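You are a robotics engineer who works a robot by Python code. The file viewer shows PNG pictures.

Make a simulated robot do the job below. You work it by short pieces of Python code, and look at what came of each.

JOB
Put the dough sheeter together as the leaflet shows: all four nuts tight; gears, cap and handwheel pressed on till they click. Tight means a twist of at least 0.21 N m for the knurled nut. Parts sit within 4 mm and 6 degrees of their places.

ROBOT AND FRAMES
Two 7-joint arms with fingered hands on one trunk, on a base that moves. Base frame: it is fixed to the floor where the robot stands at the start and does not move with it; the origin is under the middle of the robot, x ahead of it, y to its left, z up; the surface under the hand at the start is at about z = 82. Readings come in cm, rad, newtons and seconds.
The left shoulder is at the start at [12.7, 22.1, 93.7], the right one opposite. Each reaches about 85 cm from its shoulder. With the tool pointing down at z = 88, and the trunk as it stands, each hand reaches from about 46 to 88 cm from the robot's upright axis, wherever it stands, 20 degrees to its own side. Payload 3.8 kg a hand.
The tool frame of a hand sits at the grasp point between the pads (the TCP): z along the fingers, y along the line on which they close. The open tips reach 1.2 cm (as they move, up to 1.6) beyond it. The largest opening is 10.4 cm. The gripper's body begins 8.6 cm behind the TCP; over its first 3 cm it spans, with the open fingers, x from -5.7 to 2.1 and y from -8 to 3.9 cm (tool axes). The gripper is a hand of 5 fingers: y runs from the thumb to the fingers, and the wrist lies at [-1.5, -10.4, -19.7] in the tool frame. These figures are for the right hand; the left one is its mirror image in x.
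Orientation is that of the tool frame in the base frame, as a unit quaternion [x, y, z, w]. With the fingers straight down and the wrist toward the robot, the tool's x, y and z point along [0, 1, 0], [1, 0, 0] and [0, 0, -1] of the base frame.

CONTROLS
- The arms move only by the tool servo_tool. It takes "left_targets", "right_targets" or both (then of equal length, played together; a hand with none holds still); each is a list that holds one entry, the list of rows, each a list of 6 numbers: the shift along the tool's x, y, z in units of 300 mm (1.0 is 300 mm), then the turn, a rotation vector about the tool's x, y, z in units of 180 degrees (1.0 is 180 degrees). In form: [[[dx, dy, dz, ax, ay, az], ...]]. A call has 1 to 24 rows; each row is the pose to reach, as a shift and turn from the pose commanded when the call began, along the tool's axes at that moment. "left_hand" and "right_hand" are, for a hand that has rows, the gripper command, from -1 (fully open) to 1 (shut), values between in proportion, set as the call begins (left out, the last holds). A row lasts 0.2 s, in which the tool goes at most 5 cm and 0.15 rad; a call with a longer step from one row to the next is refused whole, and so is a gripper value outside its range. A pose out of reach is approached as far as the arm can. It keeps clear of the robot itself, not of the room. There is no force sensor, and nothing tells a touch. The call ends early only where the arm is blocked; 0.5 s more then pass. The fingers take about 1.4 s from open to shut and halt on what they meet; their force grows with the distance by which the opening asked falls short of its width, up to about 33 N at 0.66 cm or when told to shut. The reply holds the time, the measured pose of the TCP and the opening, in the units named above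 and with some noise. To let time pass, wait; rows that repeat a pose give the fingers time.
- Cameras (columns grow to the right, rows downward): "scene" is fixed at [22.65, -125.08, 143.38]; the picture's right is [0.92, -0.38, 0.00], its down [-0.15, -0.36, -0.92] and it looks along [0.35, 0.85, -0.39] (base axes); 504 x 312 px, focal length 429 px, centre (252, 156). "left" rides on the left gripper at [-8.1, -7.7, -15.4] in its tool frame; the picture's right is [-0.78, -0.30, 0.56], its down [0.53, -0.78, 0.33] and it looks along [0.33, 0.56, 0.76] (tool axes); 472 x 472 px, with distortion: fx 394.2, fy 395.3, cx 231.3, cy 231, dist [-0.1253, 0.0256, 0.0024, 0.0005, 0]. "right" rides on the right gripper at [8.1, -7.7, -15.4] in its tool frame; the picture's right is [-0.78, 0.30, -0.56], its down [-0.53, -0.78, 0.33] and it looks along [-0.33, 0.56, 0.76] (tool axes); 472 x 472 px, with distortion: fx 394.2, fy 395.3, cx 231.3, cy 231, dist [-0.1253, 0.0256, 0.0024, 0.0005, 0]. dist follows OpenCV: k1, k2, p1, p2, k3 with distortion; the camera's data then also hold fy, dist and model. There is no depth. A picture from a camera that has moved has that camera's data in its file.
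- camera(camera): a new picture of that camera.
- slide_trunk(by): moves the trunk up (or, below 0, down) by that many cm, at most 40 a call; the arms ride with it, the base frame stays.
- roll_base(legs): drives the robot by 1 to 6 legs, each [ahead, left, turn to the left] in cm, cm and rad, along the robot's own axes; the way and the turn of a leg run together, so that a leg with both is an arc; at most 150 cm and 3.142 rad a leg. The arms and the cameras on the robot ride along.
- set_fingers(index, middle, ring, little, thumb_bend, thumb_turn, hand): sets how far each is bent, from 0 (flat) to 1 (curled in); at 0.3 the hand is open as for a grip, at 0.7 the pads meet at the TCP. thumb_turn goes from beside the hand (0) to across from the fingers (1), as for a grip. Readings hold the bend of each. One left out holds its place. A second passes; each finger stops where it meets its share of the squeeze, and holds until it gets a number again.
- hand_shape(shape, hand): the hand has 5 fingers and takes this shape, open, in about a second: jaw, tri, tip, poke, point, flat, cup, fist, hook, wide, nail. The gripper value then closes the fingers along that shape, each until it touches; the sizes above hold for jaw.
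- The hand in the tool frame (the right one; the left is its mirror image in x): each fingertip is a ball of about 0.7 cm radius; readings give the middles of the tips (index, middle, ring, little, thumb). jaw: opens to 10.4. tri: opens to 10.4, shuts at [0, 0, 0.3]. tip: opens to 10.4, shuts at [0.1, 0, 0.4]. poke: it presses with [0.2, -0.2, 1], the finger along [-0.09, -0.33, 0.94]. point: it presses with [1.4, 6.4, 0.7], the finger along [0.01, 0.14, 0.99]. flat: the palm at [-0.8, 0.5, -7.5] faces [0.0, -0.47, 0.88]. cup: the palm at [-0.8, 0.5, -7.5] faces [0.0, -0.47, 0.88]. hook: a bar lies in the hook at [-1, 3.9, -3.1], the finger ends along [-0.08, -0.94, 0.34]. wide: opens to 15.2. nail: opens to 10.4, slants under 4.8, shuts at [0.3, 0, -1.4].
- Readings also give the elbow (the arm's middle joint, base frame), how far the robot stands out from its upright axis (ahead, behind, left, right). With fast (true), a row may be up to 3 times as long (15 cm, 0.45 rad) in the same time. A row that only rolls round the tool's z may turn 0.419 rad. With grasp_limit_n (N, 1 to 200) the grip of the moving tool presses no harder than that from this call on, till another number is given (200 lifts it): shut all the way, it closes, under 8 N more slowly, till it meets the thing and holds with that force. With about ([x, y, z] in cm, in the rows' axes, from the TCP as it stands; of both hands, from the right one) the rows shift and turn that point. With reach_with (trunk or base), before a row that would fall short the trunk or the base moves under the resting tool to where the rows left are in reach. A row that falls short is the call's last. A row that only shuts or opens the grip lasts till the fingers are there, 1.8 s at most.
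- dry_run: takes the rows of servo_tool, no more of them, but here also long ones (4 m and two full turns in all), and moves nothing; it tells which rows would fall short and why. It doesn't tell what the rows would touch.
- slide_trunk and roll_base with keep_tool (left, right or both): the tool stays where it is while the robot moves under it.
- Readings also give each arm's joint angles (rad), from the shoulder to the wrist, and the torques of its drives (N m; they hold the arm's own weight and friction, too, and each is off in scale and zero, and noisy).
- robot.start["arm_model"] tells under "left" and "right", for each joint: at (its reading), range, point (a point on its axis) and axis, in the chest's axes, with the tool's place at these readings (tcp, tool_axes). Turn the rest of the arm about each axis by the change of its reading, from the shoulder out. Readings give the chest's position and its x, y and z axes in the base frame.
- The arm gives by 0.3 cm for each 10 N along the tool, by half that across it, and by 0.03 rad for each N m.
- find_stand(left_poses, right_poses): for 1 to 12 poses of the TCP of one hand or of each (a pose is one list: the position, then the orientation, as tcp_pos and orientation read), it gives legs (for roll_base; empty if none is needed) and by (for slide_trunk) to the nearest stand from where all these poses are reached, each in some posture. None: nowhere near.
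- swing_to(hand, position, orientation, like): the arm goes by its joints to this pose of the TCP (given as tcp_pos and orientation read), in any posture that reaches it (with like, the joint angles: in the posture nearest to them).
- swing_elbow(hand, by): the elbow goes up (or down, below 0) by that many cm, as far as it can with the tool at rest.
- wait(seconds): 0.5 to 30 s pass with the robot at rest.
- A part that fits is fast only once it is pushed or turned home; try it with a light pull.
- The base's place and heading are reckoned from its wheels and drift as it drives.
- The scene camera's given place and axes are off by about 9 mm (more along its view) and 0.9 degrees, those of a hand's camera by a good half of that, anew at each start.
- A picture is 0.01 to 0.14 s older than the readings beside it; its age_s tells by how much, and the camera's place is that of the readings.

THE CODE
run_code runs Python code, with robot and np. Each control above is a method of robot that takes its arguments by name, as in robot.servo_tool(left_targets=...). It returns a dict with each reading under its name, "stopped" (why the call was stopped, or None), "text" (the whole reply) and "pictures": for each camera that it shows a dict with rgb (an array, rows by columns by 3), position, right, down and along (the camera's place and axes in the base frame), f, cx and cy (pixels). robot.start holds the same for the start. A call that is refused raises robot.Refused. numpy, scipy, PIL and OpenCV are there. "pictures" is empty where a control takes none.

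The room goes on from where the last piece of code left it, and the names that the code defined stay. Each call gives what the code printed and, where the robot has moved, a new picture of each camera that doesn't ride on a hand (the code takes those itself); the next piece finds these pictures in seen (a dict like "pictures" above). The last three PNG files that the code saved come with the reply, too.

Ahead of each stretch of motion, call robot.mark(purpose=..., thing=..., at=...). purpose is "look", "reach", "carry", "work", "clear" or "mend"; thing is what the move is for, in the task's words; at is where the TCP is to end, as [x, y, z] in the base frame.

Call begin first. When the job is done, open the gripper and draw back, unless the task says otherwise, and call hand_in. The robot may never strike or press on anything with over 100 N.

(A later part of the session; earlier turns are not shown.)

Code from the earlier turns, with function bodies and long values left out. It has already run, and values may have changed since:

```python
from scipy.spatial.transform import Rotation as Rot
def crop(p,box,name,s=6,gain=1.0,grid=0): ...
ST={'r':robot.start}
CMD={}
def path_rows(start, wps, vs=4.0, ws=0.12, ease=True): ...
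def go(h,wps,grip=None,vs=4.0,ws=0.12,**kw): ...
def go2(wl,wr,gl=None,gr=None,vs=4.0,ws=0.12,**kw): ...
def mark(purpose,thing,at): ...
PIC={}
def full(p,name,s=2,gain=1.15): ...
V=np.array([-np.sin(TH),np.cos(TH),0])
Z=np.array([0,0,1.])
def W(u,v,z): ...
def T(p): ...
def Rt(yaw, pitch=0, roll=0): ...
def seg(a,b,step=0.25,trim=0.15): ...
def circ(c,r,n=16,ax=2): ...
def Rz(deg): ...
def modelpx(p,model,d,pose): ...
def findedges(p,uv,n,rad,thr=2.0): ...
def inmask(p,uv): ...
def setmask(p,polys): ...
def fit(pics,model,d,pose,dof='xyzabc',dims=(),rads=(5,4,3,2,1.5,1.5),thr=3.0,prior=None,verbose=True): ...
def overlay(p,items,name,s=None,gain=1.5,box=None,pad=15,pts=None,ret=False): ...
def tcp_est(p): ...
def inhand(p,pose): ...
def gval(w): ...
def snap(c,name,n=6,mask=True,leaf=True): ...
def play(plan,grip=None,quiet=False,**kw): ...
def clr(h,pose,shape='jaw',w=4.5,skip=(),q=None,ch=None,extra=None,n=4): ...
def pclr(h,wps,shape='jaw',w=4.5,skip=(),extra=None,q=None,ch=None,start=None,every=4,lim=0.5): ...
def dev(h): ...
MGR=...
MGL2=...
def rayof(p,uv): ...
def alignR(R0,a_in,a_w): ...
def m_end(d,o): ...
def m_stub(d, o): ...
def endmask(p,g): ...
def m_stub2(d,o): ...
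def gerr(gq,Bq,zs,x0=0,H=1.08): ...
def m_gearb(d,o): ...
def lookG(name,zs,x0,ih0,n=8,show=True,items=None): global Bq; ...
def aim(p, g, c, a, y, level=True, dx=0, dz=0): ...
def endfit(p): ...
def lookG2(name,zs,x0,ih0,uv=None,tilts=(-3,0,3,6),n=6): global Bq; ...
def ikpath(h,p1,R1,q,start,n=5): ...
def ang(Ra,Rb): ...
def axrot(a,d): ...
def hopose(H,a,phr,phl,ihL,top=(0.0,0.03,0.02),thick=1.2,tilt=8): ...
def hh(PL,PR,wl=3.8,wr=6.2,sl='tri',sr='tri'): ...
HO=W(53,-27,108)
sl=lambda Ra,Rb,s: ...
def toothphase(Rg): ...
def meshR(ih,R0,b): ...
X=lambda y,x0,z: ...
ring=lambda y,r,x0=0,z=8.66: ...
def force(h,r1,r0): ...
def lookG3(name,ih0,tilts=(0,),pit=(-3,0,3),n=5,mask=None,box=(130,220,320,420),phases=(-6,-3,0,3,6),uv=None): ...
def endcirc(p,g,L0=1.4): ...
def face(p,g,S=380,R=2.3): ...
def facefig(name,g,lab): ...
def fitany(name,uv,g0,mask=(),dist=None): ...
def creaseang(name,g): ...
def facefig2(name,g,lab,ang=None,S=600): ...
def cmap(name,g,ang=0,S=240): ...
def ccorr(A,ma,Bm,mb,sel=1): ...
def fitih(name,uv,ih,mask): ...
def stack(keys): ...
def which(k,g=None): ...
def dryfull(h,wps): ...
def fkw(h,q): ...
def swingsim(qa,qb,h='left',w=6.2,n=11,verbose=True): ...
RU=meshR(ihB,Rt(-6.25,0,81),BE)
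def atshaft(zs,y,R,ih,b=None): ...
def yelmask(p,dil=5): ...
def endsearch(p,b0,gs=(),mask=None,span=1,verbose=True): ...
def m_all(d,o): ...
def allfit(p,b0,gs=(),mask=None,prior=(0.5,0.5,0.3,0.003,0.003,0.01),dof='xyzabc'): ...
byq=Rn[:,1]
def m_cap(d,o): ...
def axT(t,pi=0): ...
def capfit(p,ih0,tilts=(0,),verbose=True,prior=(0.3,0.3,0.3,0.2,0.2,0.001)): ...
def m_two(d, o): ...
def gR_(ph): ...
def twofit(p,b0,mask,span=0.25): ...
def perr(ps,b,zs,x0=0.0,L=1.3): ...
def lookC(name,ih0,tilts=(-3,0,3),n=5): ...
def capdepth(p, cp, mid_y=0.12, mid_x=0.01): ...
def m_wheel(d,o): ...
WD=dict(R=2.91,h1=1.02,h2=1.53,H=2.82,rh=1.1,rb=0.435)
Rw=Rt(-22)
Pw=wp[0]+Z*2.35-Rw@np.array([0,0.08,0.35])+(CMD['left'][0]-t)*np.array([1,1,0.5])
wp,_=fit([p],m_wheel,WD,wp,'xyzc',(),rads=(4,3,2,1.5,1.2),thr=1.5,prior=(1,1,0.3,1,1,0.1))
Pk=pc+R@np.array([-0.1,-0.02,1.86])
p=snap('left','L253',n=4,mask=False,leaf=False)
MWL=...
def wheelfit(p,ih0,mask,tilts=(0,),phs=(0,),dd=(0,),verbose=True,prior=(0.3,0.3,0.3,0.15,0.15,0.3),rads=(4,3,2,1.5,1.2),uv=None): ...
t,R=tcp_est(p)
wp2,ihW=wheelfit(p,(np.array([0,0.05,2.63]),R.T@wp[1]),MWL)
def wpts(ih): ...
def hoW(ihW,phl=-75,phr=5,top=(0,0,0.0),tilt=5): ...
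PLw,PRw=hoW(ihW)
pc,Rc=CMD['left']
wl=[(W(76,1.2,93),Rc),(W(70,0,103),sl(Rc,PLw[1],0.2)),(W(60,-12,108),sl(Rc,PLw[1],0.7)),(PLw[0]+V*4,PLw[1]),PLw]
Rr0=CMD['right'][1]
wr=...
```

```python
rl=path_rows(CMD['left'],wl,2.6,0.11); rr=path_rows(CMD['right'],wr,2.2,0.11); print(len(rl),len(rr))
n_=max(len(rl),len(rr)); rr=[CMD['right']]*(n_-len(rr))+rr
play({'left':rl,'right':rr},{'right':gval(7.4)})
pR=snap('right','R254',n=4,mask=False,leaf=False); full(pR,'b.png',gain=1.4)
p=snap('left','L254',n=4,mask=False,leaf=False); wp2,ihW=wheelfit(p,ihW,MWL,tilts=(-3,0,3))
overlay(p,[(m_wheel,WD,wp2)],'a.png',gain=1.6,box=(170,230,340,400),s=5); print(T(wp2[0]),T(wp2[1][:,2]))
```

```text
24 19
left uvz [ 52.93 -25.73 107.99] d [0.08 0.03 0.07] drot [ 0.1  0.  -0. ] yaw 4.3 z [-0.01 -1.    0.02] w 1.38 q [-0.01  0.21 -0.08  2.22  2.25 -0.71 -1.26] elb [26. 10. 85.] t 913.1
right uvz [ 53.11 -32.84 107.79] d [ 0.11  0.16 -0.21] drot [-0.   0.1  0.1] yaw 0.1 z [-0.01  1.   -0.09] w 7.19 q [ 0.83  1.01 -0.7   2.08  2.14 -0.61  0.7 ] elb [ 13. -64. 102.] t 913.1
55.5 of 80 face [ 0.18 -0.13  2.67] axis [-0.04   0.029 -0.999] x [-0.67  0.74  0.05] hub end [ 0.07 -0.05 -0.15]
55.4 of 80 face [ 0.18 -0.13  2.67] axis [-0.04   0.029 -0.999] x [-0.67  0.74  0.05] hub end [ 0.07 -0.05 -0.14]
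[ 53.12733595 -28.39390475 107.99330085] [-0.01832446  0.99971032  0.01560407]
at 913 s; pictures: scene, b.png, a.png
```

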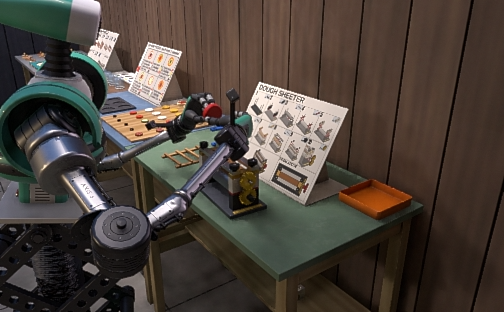

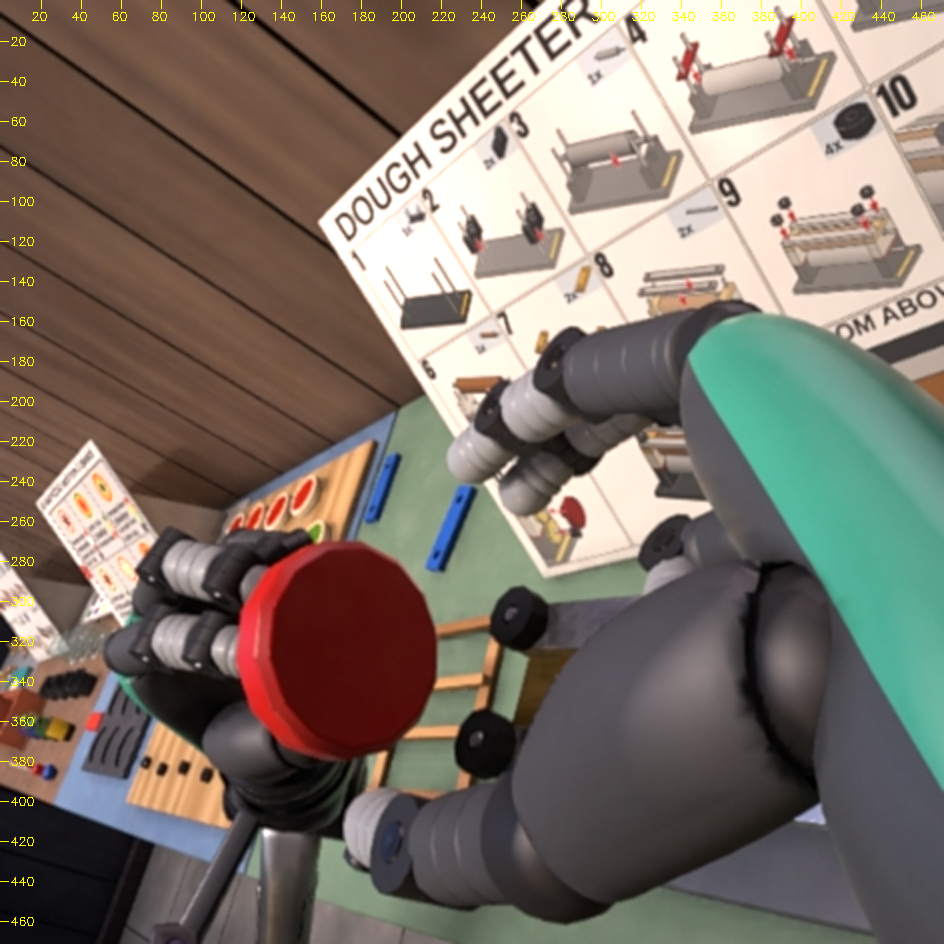

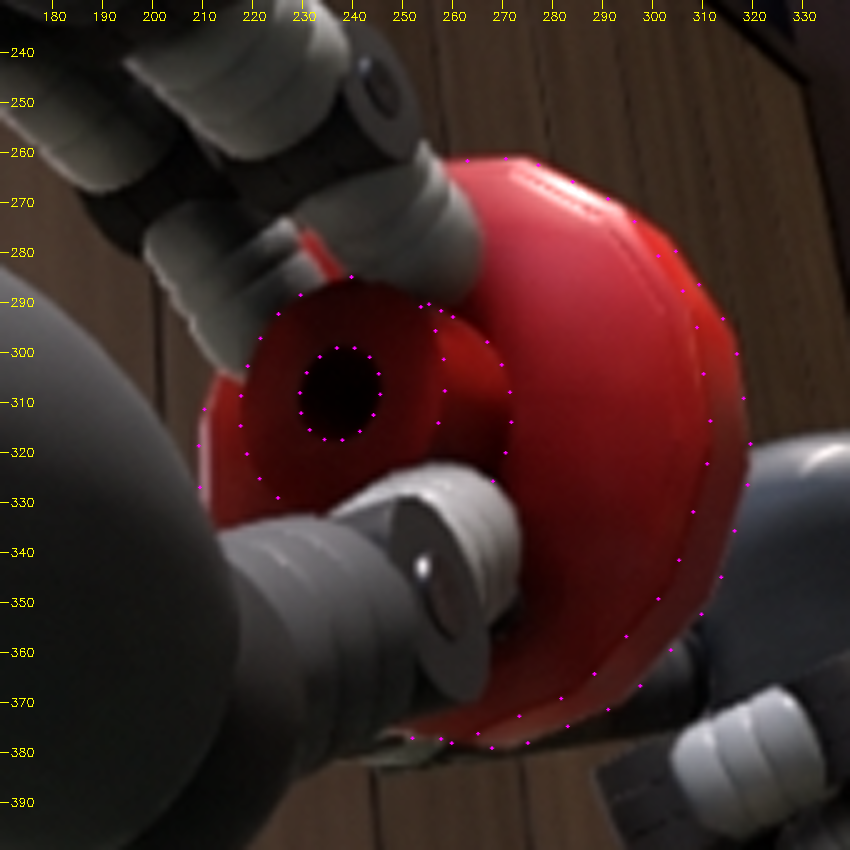

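```python
crop(pR,(110,260,230,390),'b.png',s=8,gain=2.2,grid=10)
m_wheel0=m_wheel
def m_wheel(d,o):
    E,vis=m_wheel0(d,o); e=circ((0,0,-d['hc']),d['rf'],28); return np.vstack([E,e]),np.r_[vis,np.full(28,o[2]<-d['hc'])&((e[:,:2]@o[:2]>0)|True)]
WD=dict(WD,hc=0.25,rf=2.5)
setmask(pR,MGR)
wR,ihR=wheelfit(pR,inhand(pR,wp2),MGR,phs=(-3,0,3),dd=(-0.3,0,0.3))
wR2,d2=fit([pR],m_wheel,WD,wR,'xyzabc',('hc','rf','h1'),rads=(3,2,1.5,1.2),thr=1.2)
print(T(wR[0]),T(wp2[0]))
overlay(pR,[(m_wheel,d2,wR2)],'a.png',gain=2.2,box=(110,260,230,390),s=8)
```

```text
41.1 of 87 face [0.38 0.1  4.6 ] axis [ 0.099 -0.042  0.994] x [ 0.84 -0.54 -0.11] hub end [ 0.66 -0.02  7.4 ]
40.7 of 87 face [0.38 0.1  4.61] axis [ 0.1   -0.041  0.994] x [ 0.84 -0.54 -0.11] hub end [ 0.66 -0.02  7.41]
uvz [ 53.22 -28.19 107.91] yaw -172.99 zaxis [-0.04   0.998  0.042] {'hc': 0.275, 'rf': 2.644, 'h1': 1.102} n 80 med 0.24 sd [0.009 0.061 0.032 0.009 0.015 0.009 0.022 0.013 0.036]
[ 53.20592952 -28.21446414 107.965684  ] [ 53.12733595 -28.39390475 107.99330085]
at 913 s; pictures: b.png, a.png
```

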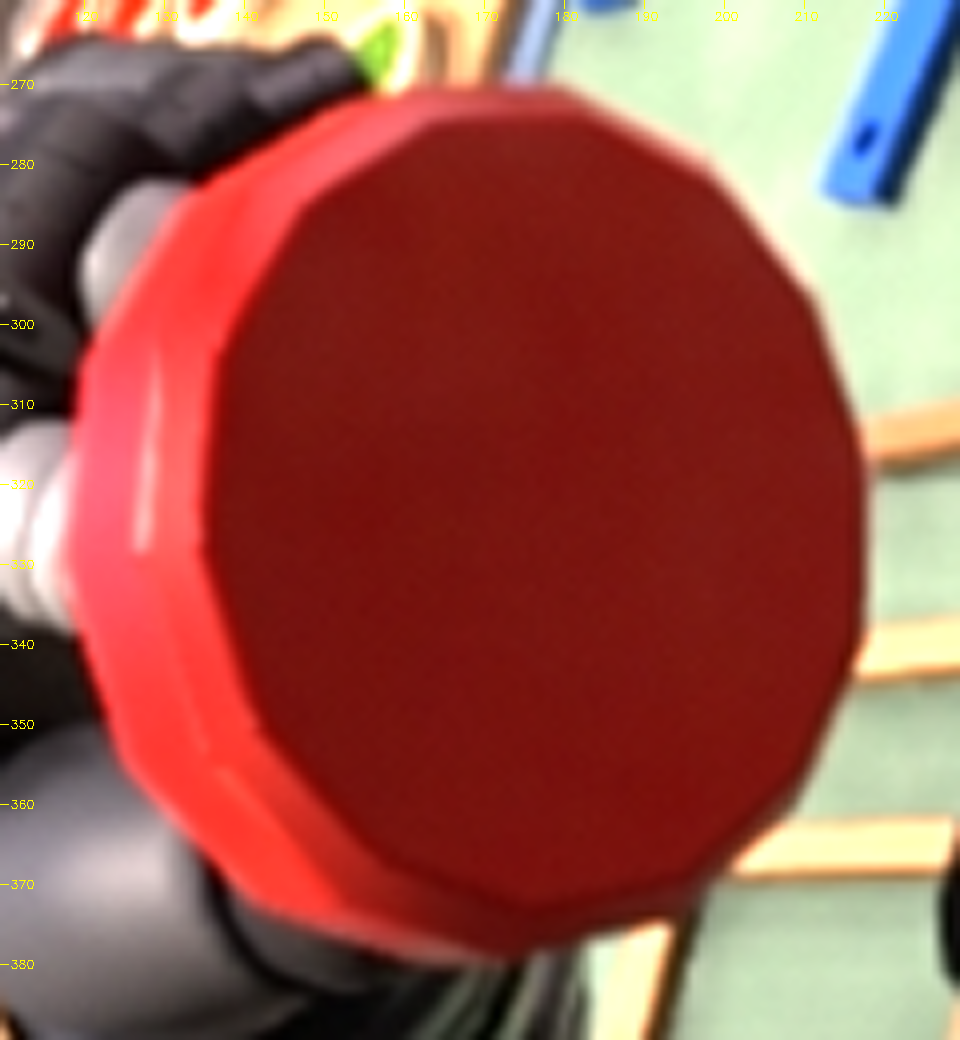

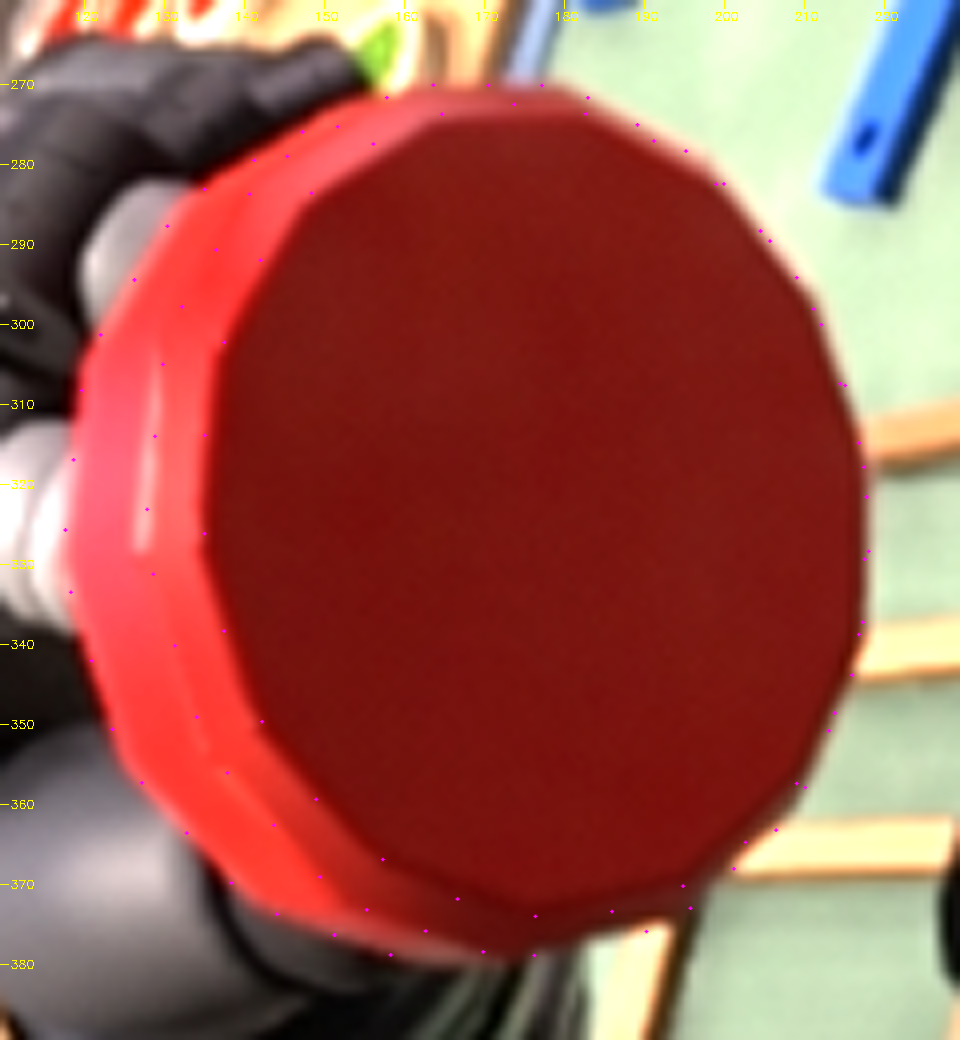

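```python
def m_wheel(d,o):
    E,vis=m_wheel0(d,o); N=14; ang=np.arange(N+1)*2*np.pi/N; Pv=np.c_[np.cos(ang),np.sin(ang)]*d['rf']; E=[E]; vis=[vis]
    if o[2]<0:   # from the flat side the rim's outer edge is hidden where the chamfer faces away
        P=E[0][:,:3]; r=np.linalg.norm(P[:,:2],axis=1); n=np.c_[P[:,:2]/r[:,None]*d['hc'],np.full(len(P),-(d['R']-d['rf']))]; vis[0]=vis[0]&~((np.abs(P[:,2])<1e-6)&(((o-P)*n).sum(1)<0.02*np.linalg.norm(o)))
    for i in range(N):
        e=seg((*Pv[i],-d['hc']),(*Pv[i+1],-d['hc']),3,0.2); E.append(e); vis.append(np.full(3,o[2]<-d['hc']))
    return np.vstack(E),np.concatenate(vis)
WD={k:v*0.991 for k,v in dict(R=2.91,h1=1.02,h2=1.53,H=2.82,rh=1.1,rb=0.435,hc=0.28,rf=2.68).items()}
wR,ihR=wheelfit(pR,inhand(pR,wR2),MGR,phs=(-4,0,4),dd=(-0.2,0))
wR2,d2=fit([pR],m_wheel,WD,wR,'xyzabc',('hc','rf','h1'),rads=(2,1.5,1.2),thr=1.2)
wp2,ihW=wheelfit(p,ihW,MWL); print(T(wp2[0]),T(wp2[1][:,2]))
overlay(pR,[(m_wheel,d2,wR2),(m_wheel,d2,wR2)],'a.png',gain=2.2,box=(110,260,230,390),s=8)
```

```text
45.5 of 93 face [0.42 0.03 4.42] axis [ 0.124 -0.038  0.992] x [ 0.82 -0.55 -0.12] hub end [ 0.77 -0.07  7.19]
44.0 of 93 face [0.41 0.04 4.44] axis [ 0.123 -0.039  0.992] x [ 0.83 -0.55 -0.12] hub end [ 0.75 -0.07  7.21]
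uvz [ 53.22 -28.16 107.88] yaw -175.98 zaxis [-0.022  0.999  0.026] {'hc': 0.263, 'rf': 2.66, 'h1': 1.172} n 84 med 0.16 sd [0.009 0.073 0.035 0.008 0.012 0.008 0.025 0.012 0.041]
55.4 of 80 face [ 0.12 -0.19  2.51] axis [-0.04   0.029 -0.999] x [-0.67  0.74  0.05] hub end [ 0.   -0.11 -0.28]
[ 53.04588533 -28.23506325 107.94607876] [-0.01829003  0.9997137   0.01542697]
at 913 s; pictures: a.png
```

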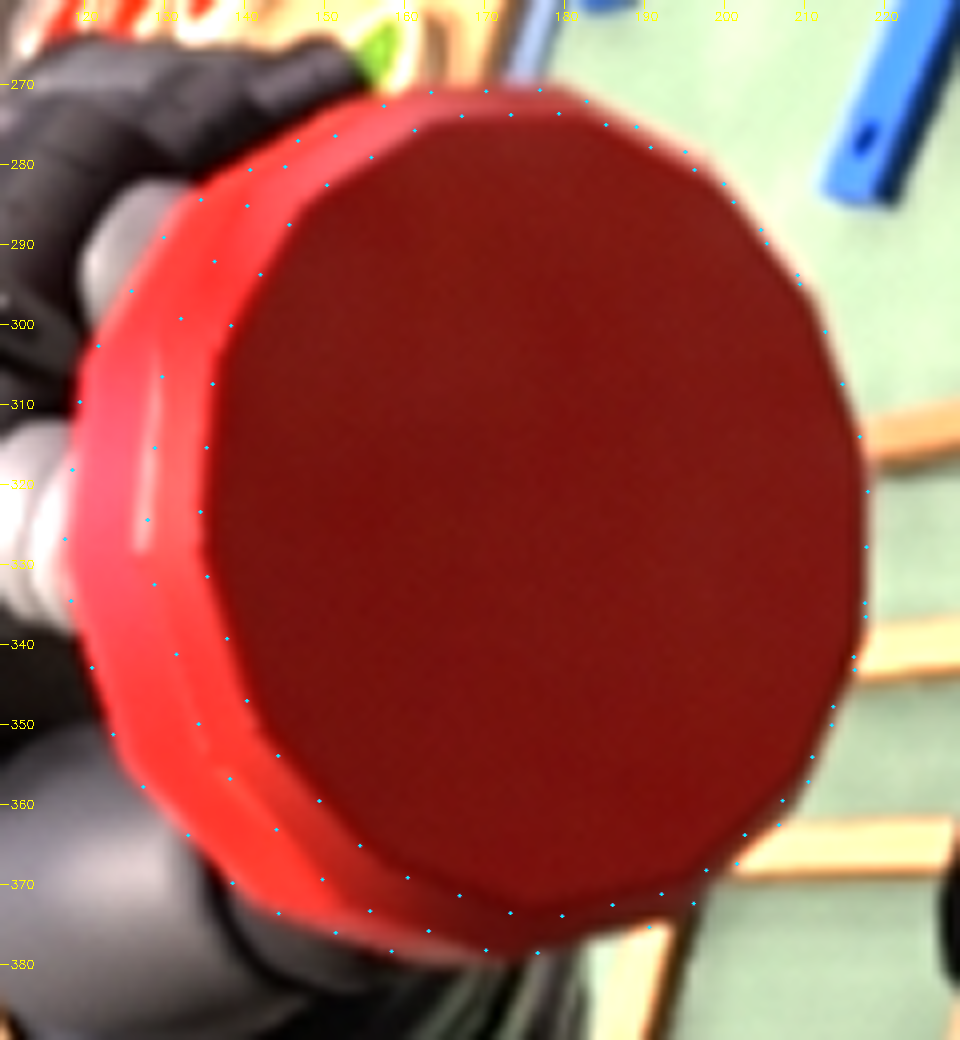

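```python
WDL=dict(WD); WD=dict(d2,H=2.95,h2=1.67)
ihR=inhand(pR,wR2); Rr=CMD['right'][1]; want=np.array([-0.06,0.0,-0.05])
pr=CMD['right'][0]+tcp_est(pR)[1]@(ihR[0]-want)
print(T(pr),hh(CMD['left'],(pr,Rr),1.4,7.2))
mark('reach','handwheel',pr)
go('right',[(pr-V*2.0,Rr)],vs=1.3); go('right',[(pr,Rr)],vs=0.7)
pR=snap('right','R255',n=4,mask=False,leaf=False)
wR,ihR=wheelfit(pR,inhand(pR,wR2),MGR,dd=(-0.15,0,0.15),prior=(0.3,0.3,0.3,0.03,0.03,0.1))
overlay(pR,[(m_wheel,WD,wR),(m_wheel,WD,wR)],'a.png',gain=1.8,box=(130,210,320,420),s=5); print(ST['r']['right_fingertips'])
```

```text
[ 53.10157374 -28.27679348 107.938592  ] (np.float64(2.26), 'tip', 'tip')
right uvz [ 52.85 -30.32 107.84] d [-0.25 -0.04 -0.1 ] drot [-0.   0.1  0.1] yaw 0.1 z [-0.01  1.   -0.09] w 7.19 q [ 0.86  0.99 -0.76  2.12  2.05 -0.55  0.79] elb [ 14. -64. 102.] t 914.2
right uvz [ 52.86 -28.32 107.7 ] d [-0.24 -0.04 -0.24] drot [-0.   0.1  0.1] yaw 0.1 z [-0.01  1.   -0.09] w 7.19 q [ 0.93  0.98 -0.85  2.14  1.98 -0.49  0.86] elb [ 15. -64. 103.] t 915.3
42.8 of 79 face [0.01 0.38 0.19] axis [ 0.14  -0.059  0.988] x [ 0.81 -0.57 -0.15] hub end [0.42 0.2  3.1 ]
42.8 of 79 face [0.01 0.38 0.19] axis [ 0.139 -0.059  0.988] x [ 0.81 -0.57 -0.15] hub end [0.42 0.2  3.1 ]
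[[0.87, 4.39, 0.37], [-0.86, 4.35, 0.37], [-2.53, -0.73, -5.62], [-3.58, -0.8, -6.21], [0.04, -4.45, 0.29]]
at 915 s; pictures: scene, a.png
```

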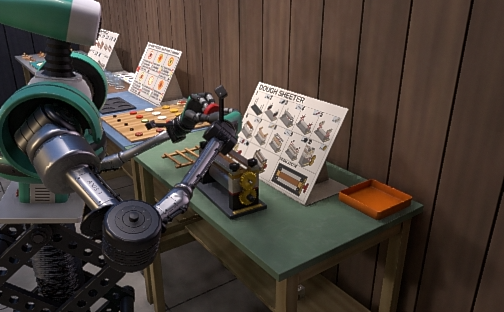

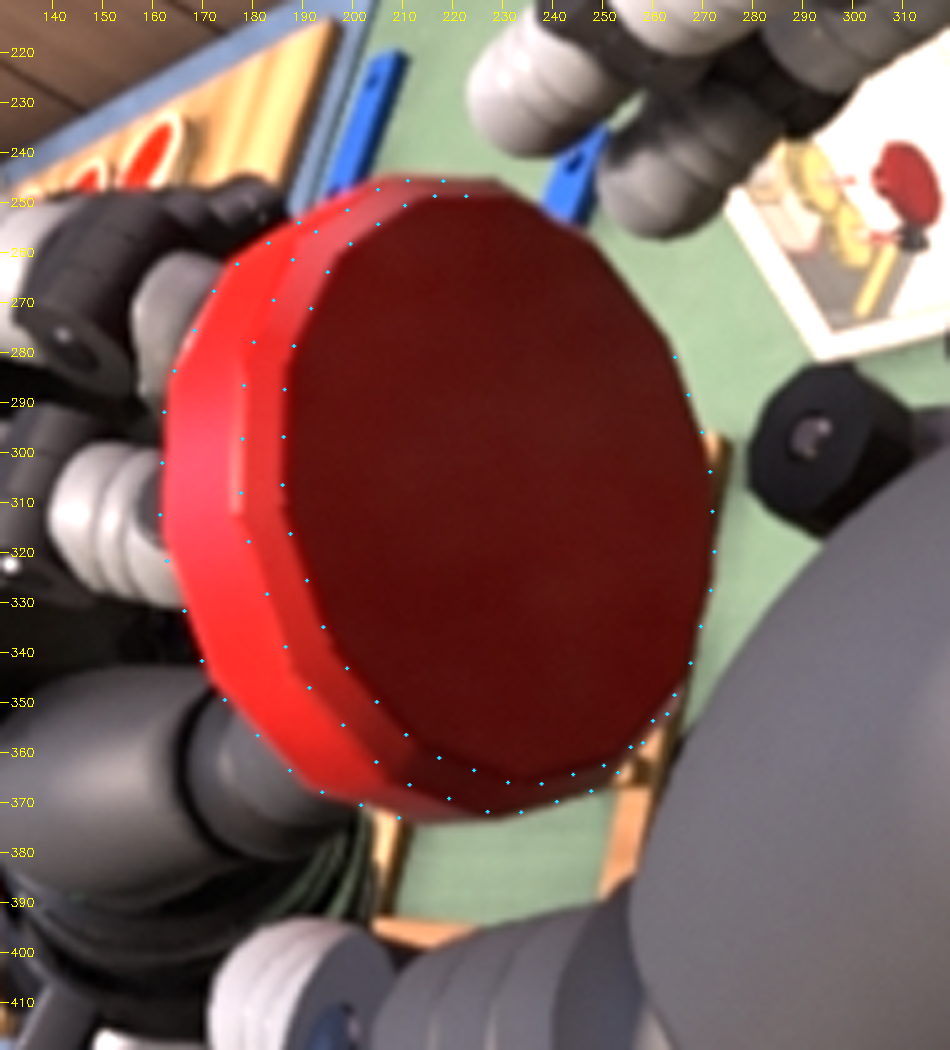

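```python
WDR=dict(WD); WD=WDL
p=snap('left','L255',n=6,mask=False,leaf=False); wp3,ihW=wheelfit(p,ihW,MWL+[[(285,350),(340,340),(340,420),(240,420),(240,380)]]); print(T(wp3[0]),T(wp3[1][:,2]))
overlay(p,[(m_wheel,WD,wp3)],'b.png',gain=2.0,box=(170,230,340,400),s=5)
WD=WDR; axL=(wp3[1][:,2]+wp2[1][:,2]); axL/=np.linalg.norm(axL)
for q,w_ in ((PIC['R254'],wR2),(pR,wR)):
    setmask(q,[]); R_=alignR(w_[1],np.array([0,0,1.]),axL); w3,d3=fit([q],m_wheel,WD,(w_[0],R_),'xyz',('hc','rf','h1'),rads=(2,1.5,1.2),thr=1.2); print(inhand(q,w3)[0].round(2),inhand(q,w3)[1][:,2].round(3))
    w4,d4=fit([q],m_wheel,d3,w3,'xyzabc',('hc','rf','h1'),rads=(1.5,1.2),thr=1.2); print(inhand(q,w4)[0].round(2),inhand(q,w4)[1][:,2].round(3))
overlay(pR,[(m_wheel,d3,w3),(m_wheel,d3,w3)],'a.png',gain=1.8,box=(150,235,290,385),s=7)
```

```text
35.1 of 64 face [ 0.29 -0.17  2.72] axis [-0.066  0.06  -0.996] x [-0.67  0.73  0.09] hub end [ 0.1  -0.01 -0.07]
[ 53.2109915  -28.38128067 107.82129708] [-0.03748241  0.99782874  0.05415607]
uvz [ 53.2  -28.23 107.92] yaw -174.65 zaxis [-0.028  0.999  0.035] {'hc': 0.269, 'rf': 2.664, 'h1': 1.137} n 87 med 0.20 sd [0.008 0.048 0.024 0.019 0.009 0.033]
[0.33 0.09 4.59] [ 0.12  -0.029  0.992]
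uvz [ 53.22 -28.14 107.88] yaw -175.78 zaxis [-0.024  0.999  0.026] {'hc': 0.278, 'rf': 2.664, 'h1': 1.157} n 89 med 0.17 sd [0.008 0.065 0.033 0.008 0.012 0.007 0.02  0.01  0.038]
[0.3  0.12 4.67] [ 0.111 -0.025  0.993]
uvz [ 53.3  -28.21 107.76] yaw -174.86 zaxis [-0.028  0.999  0.035] {'hc': 0.228, 'rf': 2.649, 'h1': 1.191} n 85 med 0.20 sd [0.007 0.043 0.023 0.017 0.009 0.022]
[-0.01  0.4   0.12] [ 0.121 -0.028  0.992]
uvz [ 53.24 -28.26 107.84] yaw -170.91 zaxis [-0.053  0.997  0.06 ] {'hc': 0.23, 'rf': 2.643, 'h1': 1.113} n 92 med 0.16 sd [0.009 0.038 0.023 0.005 0.01  0.004 0.012 0.007 0.021]
[0.06 0.33 0.06] [ 0.143 -0.056  0.988]
at 915 s; pictures: b.png, a.png
```

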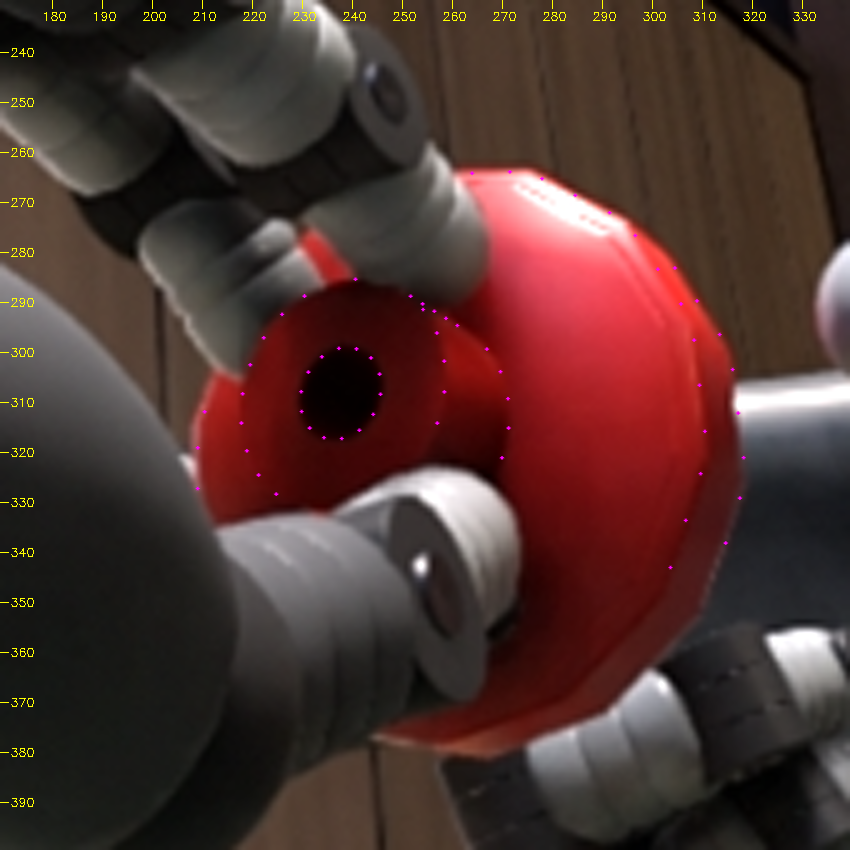

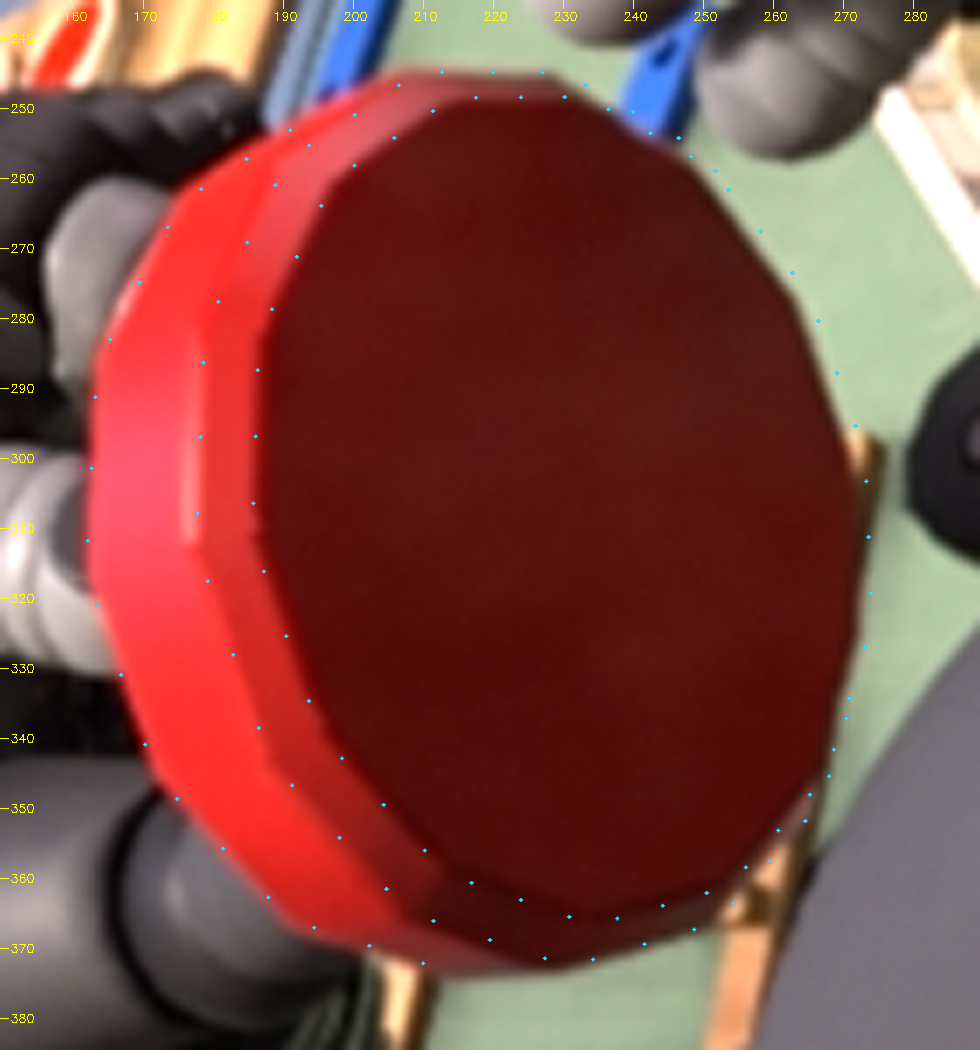

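```python
WD=dict(WDR,hc=0.25,rf=2.65,h1=1.12)
t,R=tcp_est(pR); pc,Rc=CMD['right']
aw=np.array([0.12,0,0.993]); dR=alignR(np.eye(3),R@aw,w4[1][:,2]); Rn=dR@R; tn=w4[0]-Rn@np.array([-0.08,0.03,-0.06])
P1=(pc+(tn-t),dR@Rc); print(Rc.T@(P1[0]-pc))
go('right',[P1],vs=0.3,ws=0.035)
play({'right':[P1]*6},{'right':gval(4.4)},grasp_limit_n=18)
print(ST['r']['right_fingertips'],ST['r']['left_gripper_width'],dev('right'),dev('left'))
pR=snap('right','R256',n=4,mask=False,leaf=False); crop(pR,(130,210,320,420),'a.png',s=5,gain=1.8,grid=10)
```

```text
[0.13926691 0.30113233 0.11842145]
right uvz [ 53.23 -28.21 107.8 ] d [-0.18 -0.06 -0.24] drot [-0.2  0.2 -0. ] yaw 3.1 z [-0.06  1.   -0.06] w 7.19 q [ 0.9   0.92 -0.81  2.09  2.06 -0.55  0.77] elb [ 16. -63. 101.] t 916.2
right uvz [ 53.23 -28.25 107.81] d [-0.18 -0.1  -0.23] drot [-0.1  0.1 -0.2] yaw 3.0 z [-0.06  1.   -0.06] w 4.85 q [ 0.9   0.92 -0.81  2.09  2.06 -0.55  0.77] elb [ 16. -63. 101.] t 918.5
[[0.88, 3.27, 0.41], [-0.9, 3.33, 0.39], [-2.46, -0.5, -6.52], [-3.67, -0.57, -7.09], [-0.01, -3.29, 0.31]] 1.32 [-0.18409596 -0.10424785 -0.22884865] [0.28489094 0.17401951 0.13876761]
at 919 s; pictures: scene, a.png
```

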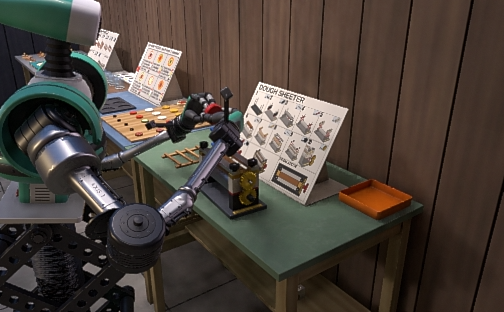

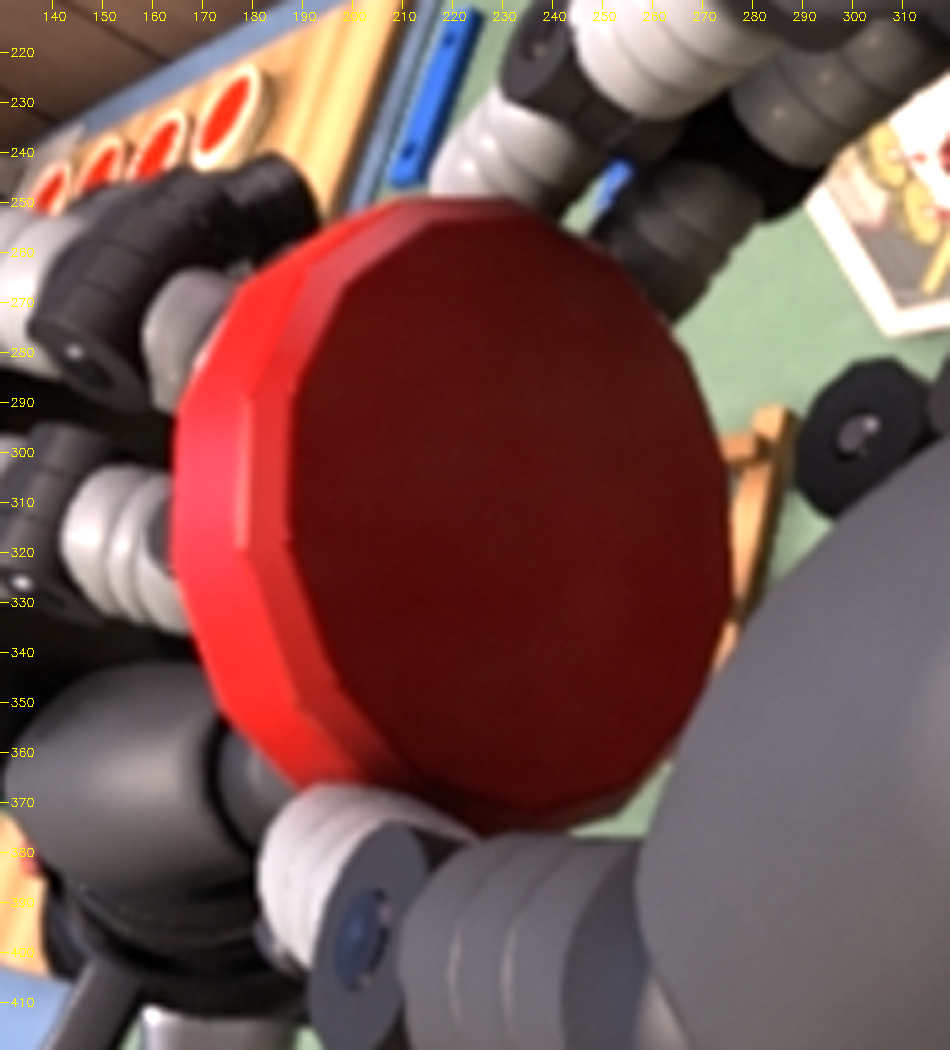

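```python
pl,Rl=CMD['left']
mark('clear','handwheel',pl+V*4)
play({'left':[(pl,Rl)]*3+path_rows((pl,Rl),[(pl+V*4,Rl)],1.0,0.1)},{'left':gval(3.8)})
MWR=[[(178,385),(186,368),(200,364),(225,373),(256,374),(262,358),(290,325),(330,300),(330,440),(178,440)]]
pR=snap('right','R257',n=6,mask=False,leaf=False)
wR,ihR=wheelfit(pR,(np.array([-0.05,0.1,0.0]),inhand(PIC['R255'],w4)[1]),MWR,tilts=(-2,2),dd=(0,))
overlay(pR,[(m_wheel,WD,wR),(m_wheel,WD,wR)],'a.png',gain=1.8,box=(150,235,290,385),s=7); print(ST['r']['right_fingertips'],ST['r']['right_gripper_width'])
print('R cam',T(wR[0]).round(2),T(wR[1][:,2]).round(3),'mouth',T(wR[0]+wR[1][:,2]*WD['H']).round(2))
WDR=dict(WD); WD=WDL
p=snap('left','L257',n=6,mask=False,leaf=False); wp3,_=wheelfit(p,inhand(p,(wR[0]+wR[1][:,2]*0.12,wR[1])),MGL2,dd=(-0.2,0,0.2),tilts=(-1.5,1.5))
print('L cam',T(wp3[0]).round(2),T(wp3[1][:,2]).round(3),'mouth',T(wp3[0]+wp3[1][:,2]*WD['H']).round(2))
overlay(p,[(m_wheel,WD,wp3),(m_wheel,WD,wp3)],'b.png',gain=2.0,box=(220,240,370,400),s=6); WD=WDR
```

```text
left uvz [ 52.94 -21.61 108.08] d [0.09 0.15 0.16] drot [ 0.3 -0.   0. ] yaw 3.8 z [-0.01 -1.    0.02] w 3.53 q [-0.09  0.23  0.05  2.26  2.31 -0.78 -1.23] elb [24. 11. 86.] t 921.5
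46.3 of 76 face [-0.11  0.15 -0.02] axis [ 0.107 -0.011  0.994] x [ 0.81 -0.58 -0.09] hub end [0.2  0.12 2.92]
45.9 of 76 face [-0.11  0.15 -0.02] axis [ 0.107 -0.011  0.994] x [ 0.81 -0.58 -0.09] hub end [0.2  0.12 2.92]
[[0.88, 3.27, 0.41], [-0.9, 3.33, 0.39], [-2.46, -0.5, -6.52], [-3.67, -0.57, -7.09], [-0.15, -3.33, 0.33]] 4.85
R cam [ 53.51 -28.14 107.76] [-0.061  0.997  0.045] mouth [ 53.33 -25.2  107.89]
67.7 of 103 face [ 0.58 -0.27  6.42] axis [-0.09   0.031 -0.995] x [-0.7   0.71  0.09] hub end [ 0.33 -0.18  3.64]
67.6 of 103 face [ 0.58 -0.27  6.42] axis [-0.09   0.031 -0.995] x [-0.7   0.71  0.09] hub end [ 0.33 -0.18  3.64]
L cam [ 53.29 -28.21 107.77] [-0.068  0.997  0.033] mouth [ 53.1  -25.43 107.87]
at 922 s; pictures: scene, a.png, b.png
```

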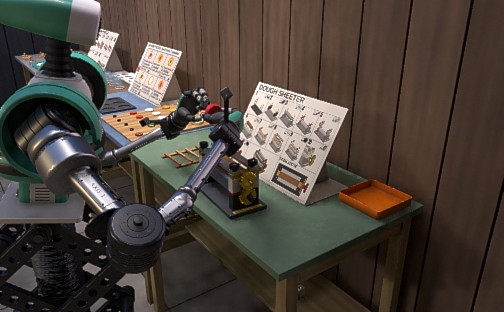

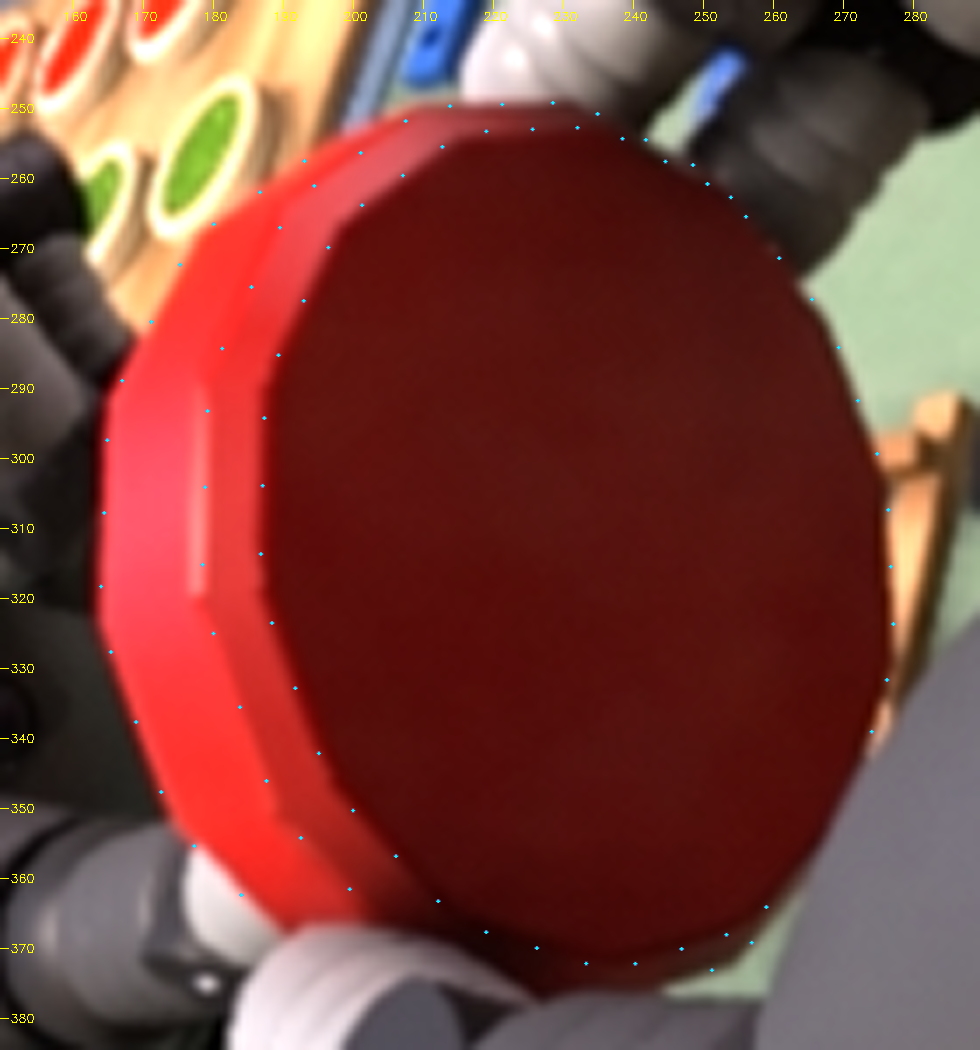

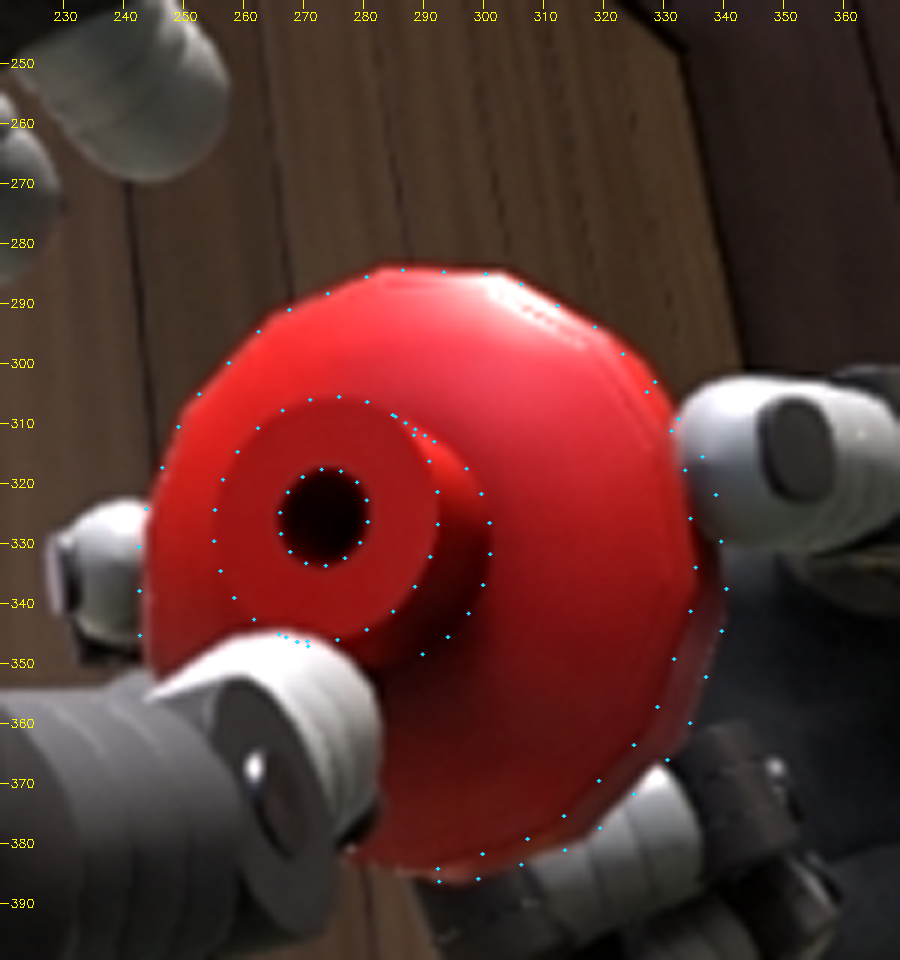

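```python
WD={k:v*0.9895 for k,v in WDR.items()}; WD['H']=2.88
wR,ihR=wheelfit(pR,ihR,MWR,dd=(-0.2,))
RW=alignR(RU,ihR[1][:,2],byq)
def wpts2(ih):
    t=np.linspace(0,2*np.pi,14,endpoint=False); P=np.vstack([np.c_[r*np.cos(t),r*np.sin(t),0*t+z] for r,z in ((2.87,0),(2.87,1.1),(1.1,2.88))]); return ih[0]+P@ih[1].T
PW=atshaft(8.66,-15.2-2.88,RW,ihR)
Rr=CMD['right'][1]
wr=[(W(53.5,-42,107.5),sl(Rr,RW,0.3)),(W(54,-50,100),sl(Rr,RW,0.8)),(PW[0]-byq*1.5+Z*0.5,RW),PW]
pl,Rl=CMD['left']; wl=[(W(50,-10,108),Rl),(W(46,2,106),sl(Rl,Rt(-25),0.2))]
dryfull('right',wr); dryfull('left',wl)
q=pclr('right',wr,shape='tri',w=4.9,extra=wpts2(ihR),every=3,lim=1.5)
print(clr('right',atshaft(8.66,-12.07-2.88,RW,ihR),'tri',6.4,(),q,None,None,5)[0])
pclr('left',wl,shape='tri',w=3.8,every=4)
```

```text
46.5 of 76 face [-0.03  0.08 -0.17] axis [ 0.108 -0.011  0.994] x [ 0.81 -0.58 -0.09] hub end [0.28 0.05 2.69]
6 every row is in reach
right 
4 every row is in reach
left 
[ 53.4 -30.1 108. ] [(5.6, 'nRB', 'palm'), (5.8, 'rods', 'palm'), (5.9, 'nRF', 'palm')] e 0.000 jm 0.45
[ 53.5 -36.1 107.7] [(5.9, 'nRB', 'curled'), (6.0, 'nRF', 'curled'), (6.2, 'rods', 'curled')] e 0.000 jm 0.54
[ 53.5 -42.  107.5] [(7.3, 'nRB', 'curled'), (7.7, 'nRF', 'curled'), (7.9, 'rods', 'curled')] e 0.000 jm 0.48
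[ 53.8 -46.  103.8] [(5.9, 'nRF', 'part'), (6.1, 'nRB', 'part'), (6.6, 'rods', 'part')] e 0.000 jm 0.44
[ 54. -50. 100.] [(6.8, 'gB', 'part'), (6.8, 'nRB', 'part'), (6.8, 'wood', 'part')] e 0.000 jm 0.41
[ 54.4 -49.4  94.6] [(2.9, 'wood', 'part'), (4.6, 'gB', 'part'), (5.5, 'cap2', 'part')] e 0.000 jm 0.43
[ 54.6 -47.7  92.2] [(1.1, 'wood', 'part'), (2.8, 'cap2', 'part'), (2.9, 'gB', 'part')] e 0.000 jm 0.45
q [ 0.49  0.91 -0.48  1.56  2.42 -0.91 -0.  ]
[(1.8, 'gB', 'tip'), (2.3, 'wood', 'tip'), (2.5, 'stack', 'tip'), (2.7, 'gA', 'tip'), (2.9, 'barB', 'tip')]
[ 52.4 -20.1 107.9] [(7.4, 'nLF', 'thumb'), (7.8, 'rods', 'thumb'), (8.8, 'barF', 'thumb')] e 0.000 jm 0.23
[ 50.8 -13.4 108. ] [(10.0, 'nLF', 'tip'), (10.3, 'table', 'fore'), (10.7, 'rods', 'tip')] e 0.000 jm 0.17
[ 48.9  -6.6 107.4] [(11.8, 'table', 'wrist'), (15.1, 'nLF', 'tip'), (15.8, 'barF', 'tip')] e 0.000 jm 0.12
[ 46.6   0.3 106.3] [(14.4, 'table', 'wrist'), (21.6, 'nLF', 'tip'), (22.1, 'barF', 'tip')] e 0.000 jm 0.10
[ 46.   2. 106.] [(15.3, 'table', 'wrist'), (23.2, 'nLF', 'tip'), (23.7, 'barF', 'tip')] e 0.000 jm 0.11
q [-0.71  0.2   1.01  2.41  2.66 -1.22 -0.99]
at 922 s; pictures: scene
```

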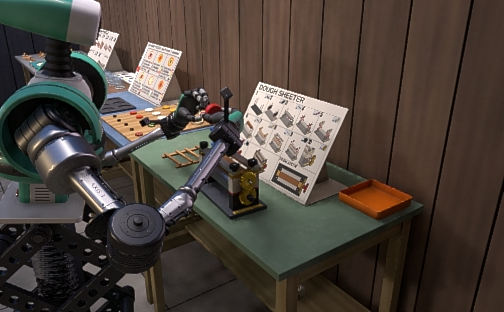

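```python
wl=[(W(51.5,-12,109),Rl),(W(51,-1,110),sl(Rl,Rt(-25),0.1))]
dryfull('left',wl)
mark('carry','handwheel',PW[0])
go2(wl,wr,vs=2.4,ws=0.1)
p=snap('right','R258',n=6,mask=False,leaf=False); full(p,'b.png',gain=1.6)
wR,ih=wheelfit(p,ihR,MWR,tilts=(-2,2)); print(ST['r']['right_gripper_width'],ST['r']['right_fingertips'])
```

```text
4 every row is in reach
left 
left uvz [ 50.97  -0.97 110.12] d [-0.03  0.03  0.12] drot [-0.3  0.   0.1] yaw -16.2 z [ 0.06 -0.99 -0.12] w 3.53 q [-0.36  0.27  0.84  2.34  2.55 -1.14 -0.85] elb [18. 17. 89.] t 925.1
right uvz [ 54.7  -47.97  92.12] d [ 0.07 -0.27 -0.12] drot [ 0.2 -0.1 -0.1] yaw -5.7 z [ 0.09  0.99 -0.11] w 4.81 q [ 0.49  0.91 -0.48  1.56  2.42 -0.91 -0.01] elb [ 10. -61.  97.] t 925.1
45.1 of 76 face [-0.05  0.09 -0.15] axis [ 0.103 -0.01   0.995] x [ 0.81 -0.58 -0.09] hub end [0.25 0.06 2.71]
44.8 of 76 face [-0.05  0.09 -0.15] axis [ 0.103 -0.01   0.995] x [ 0.81 -0.58 -0.09] hub end [0.25 0.06 2.71]
4.81 [[0.81, 3.19, 0.41], [-0.9, 3.33, 0.39], [-2.46, -0.5, -6.52], [-3.67, -0.57, -7.09], [-0.15, -3.33, 0.33]]
at 925 s; pictures: scene, b.png
```

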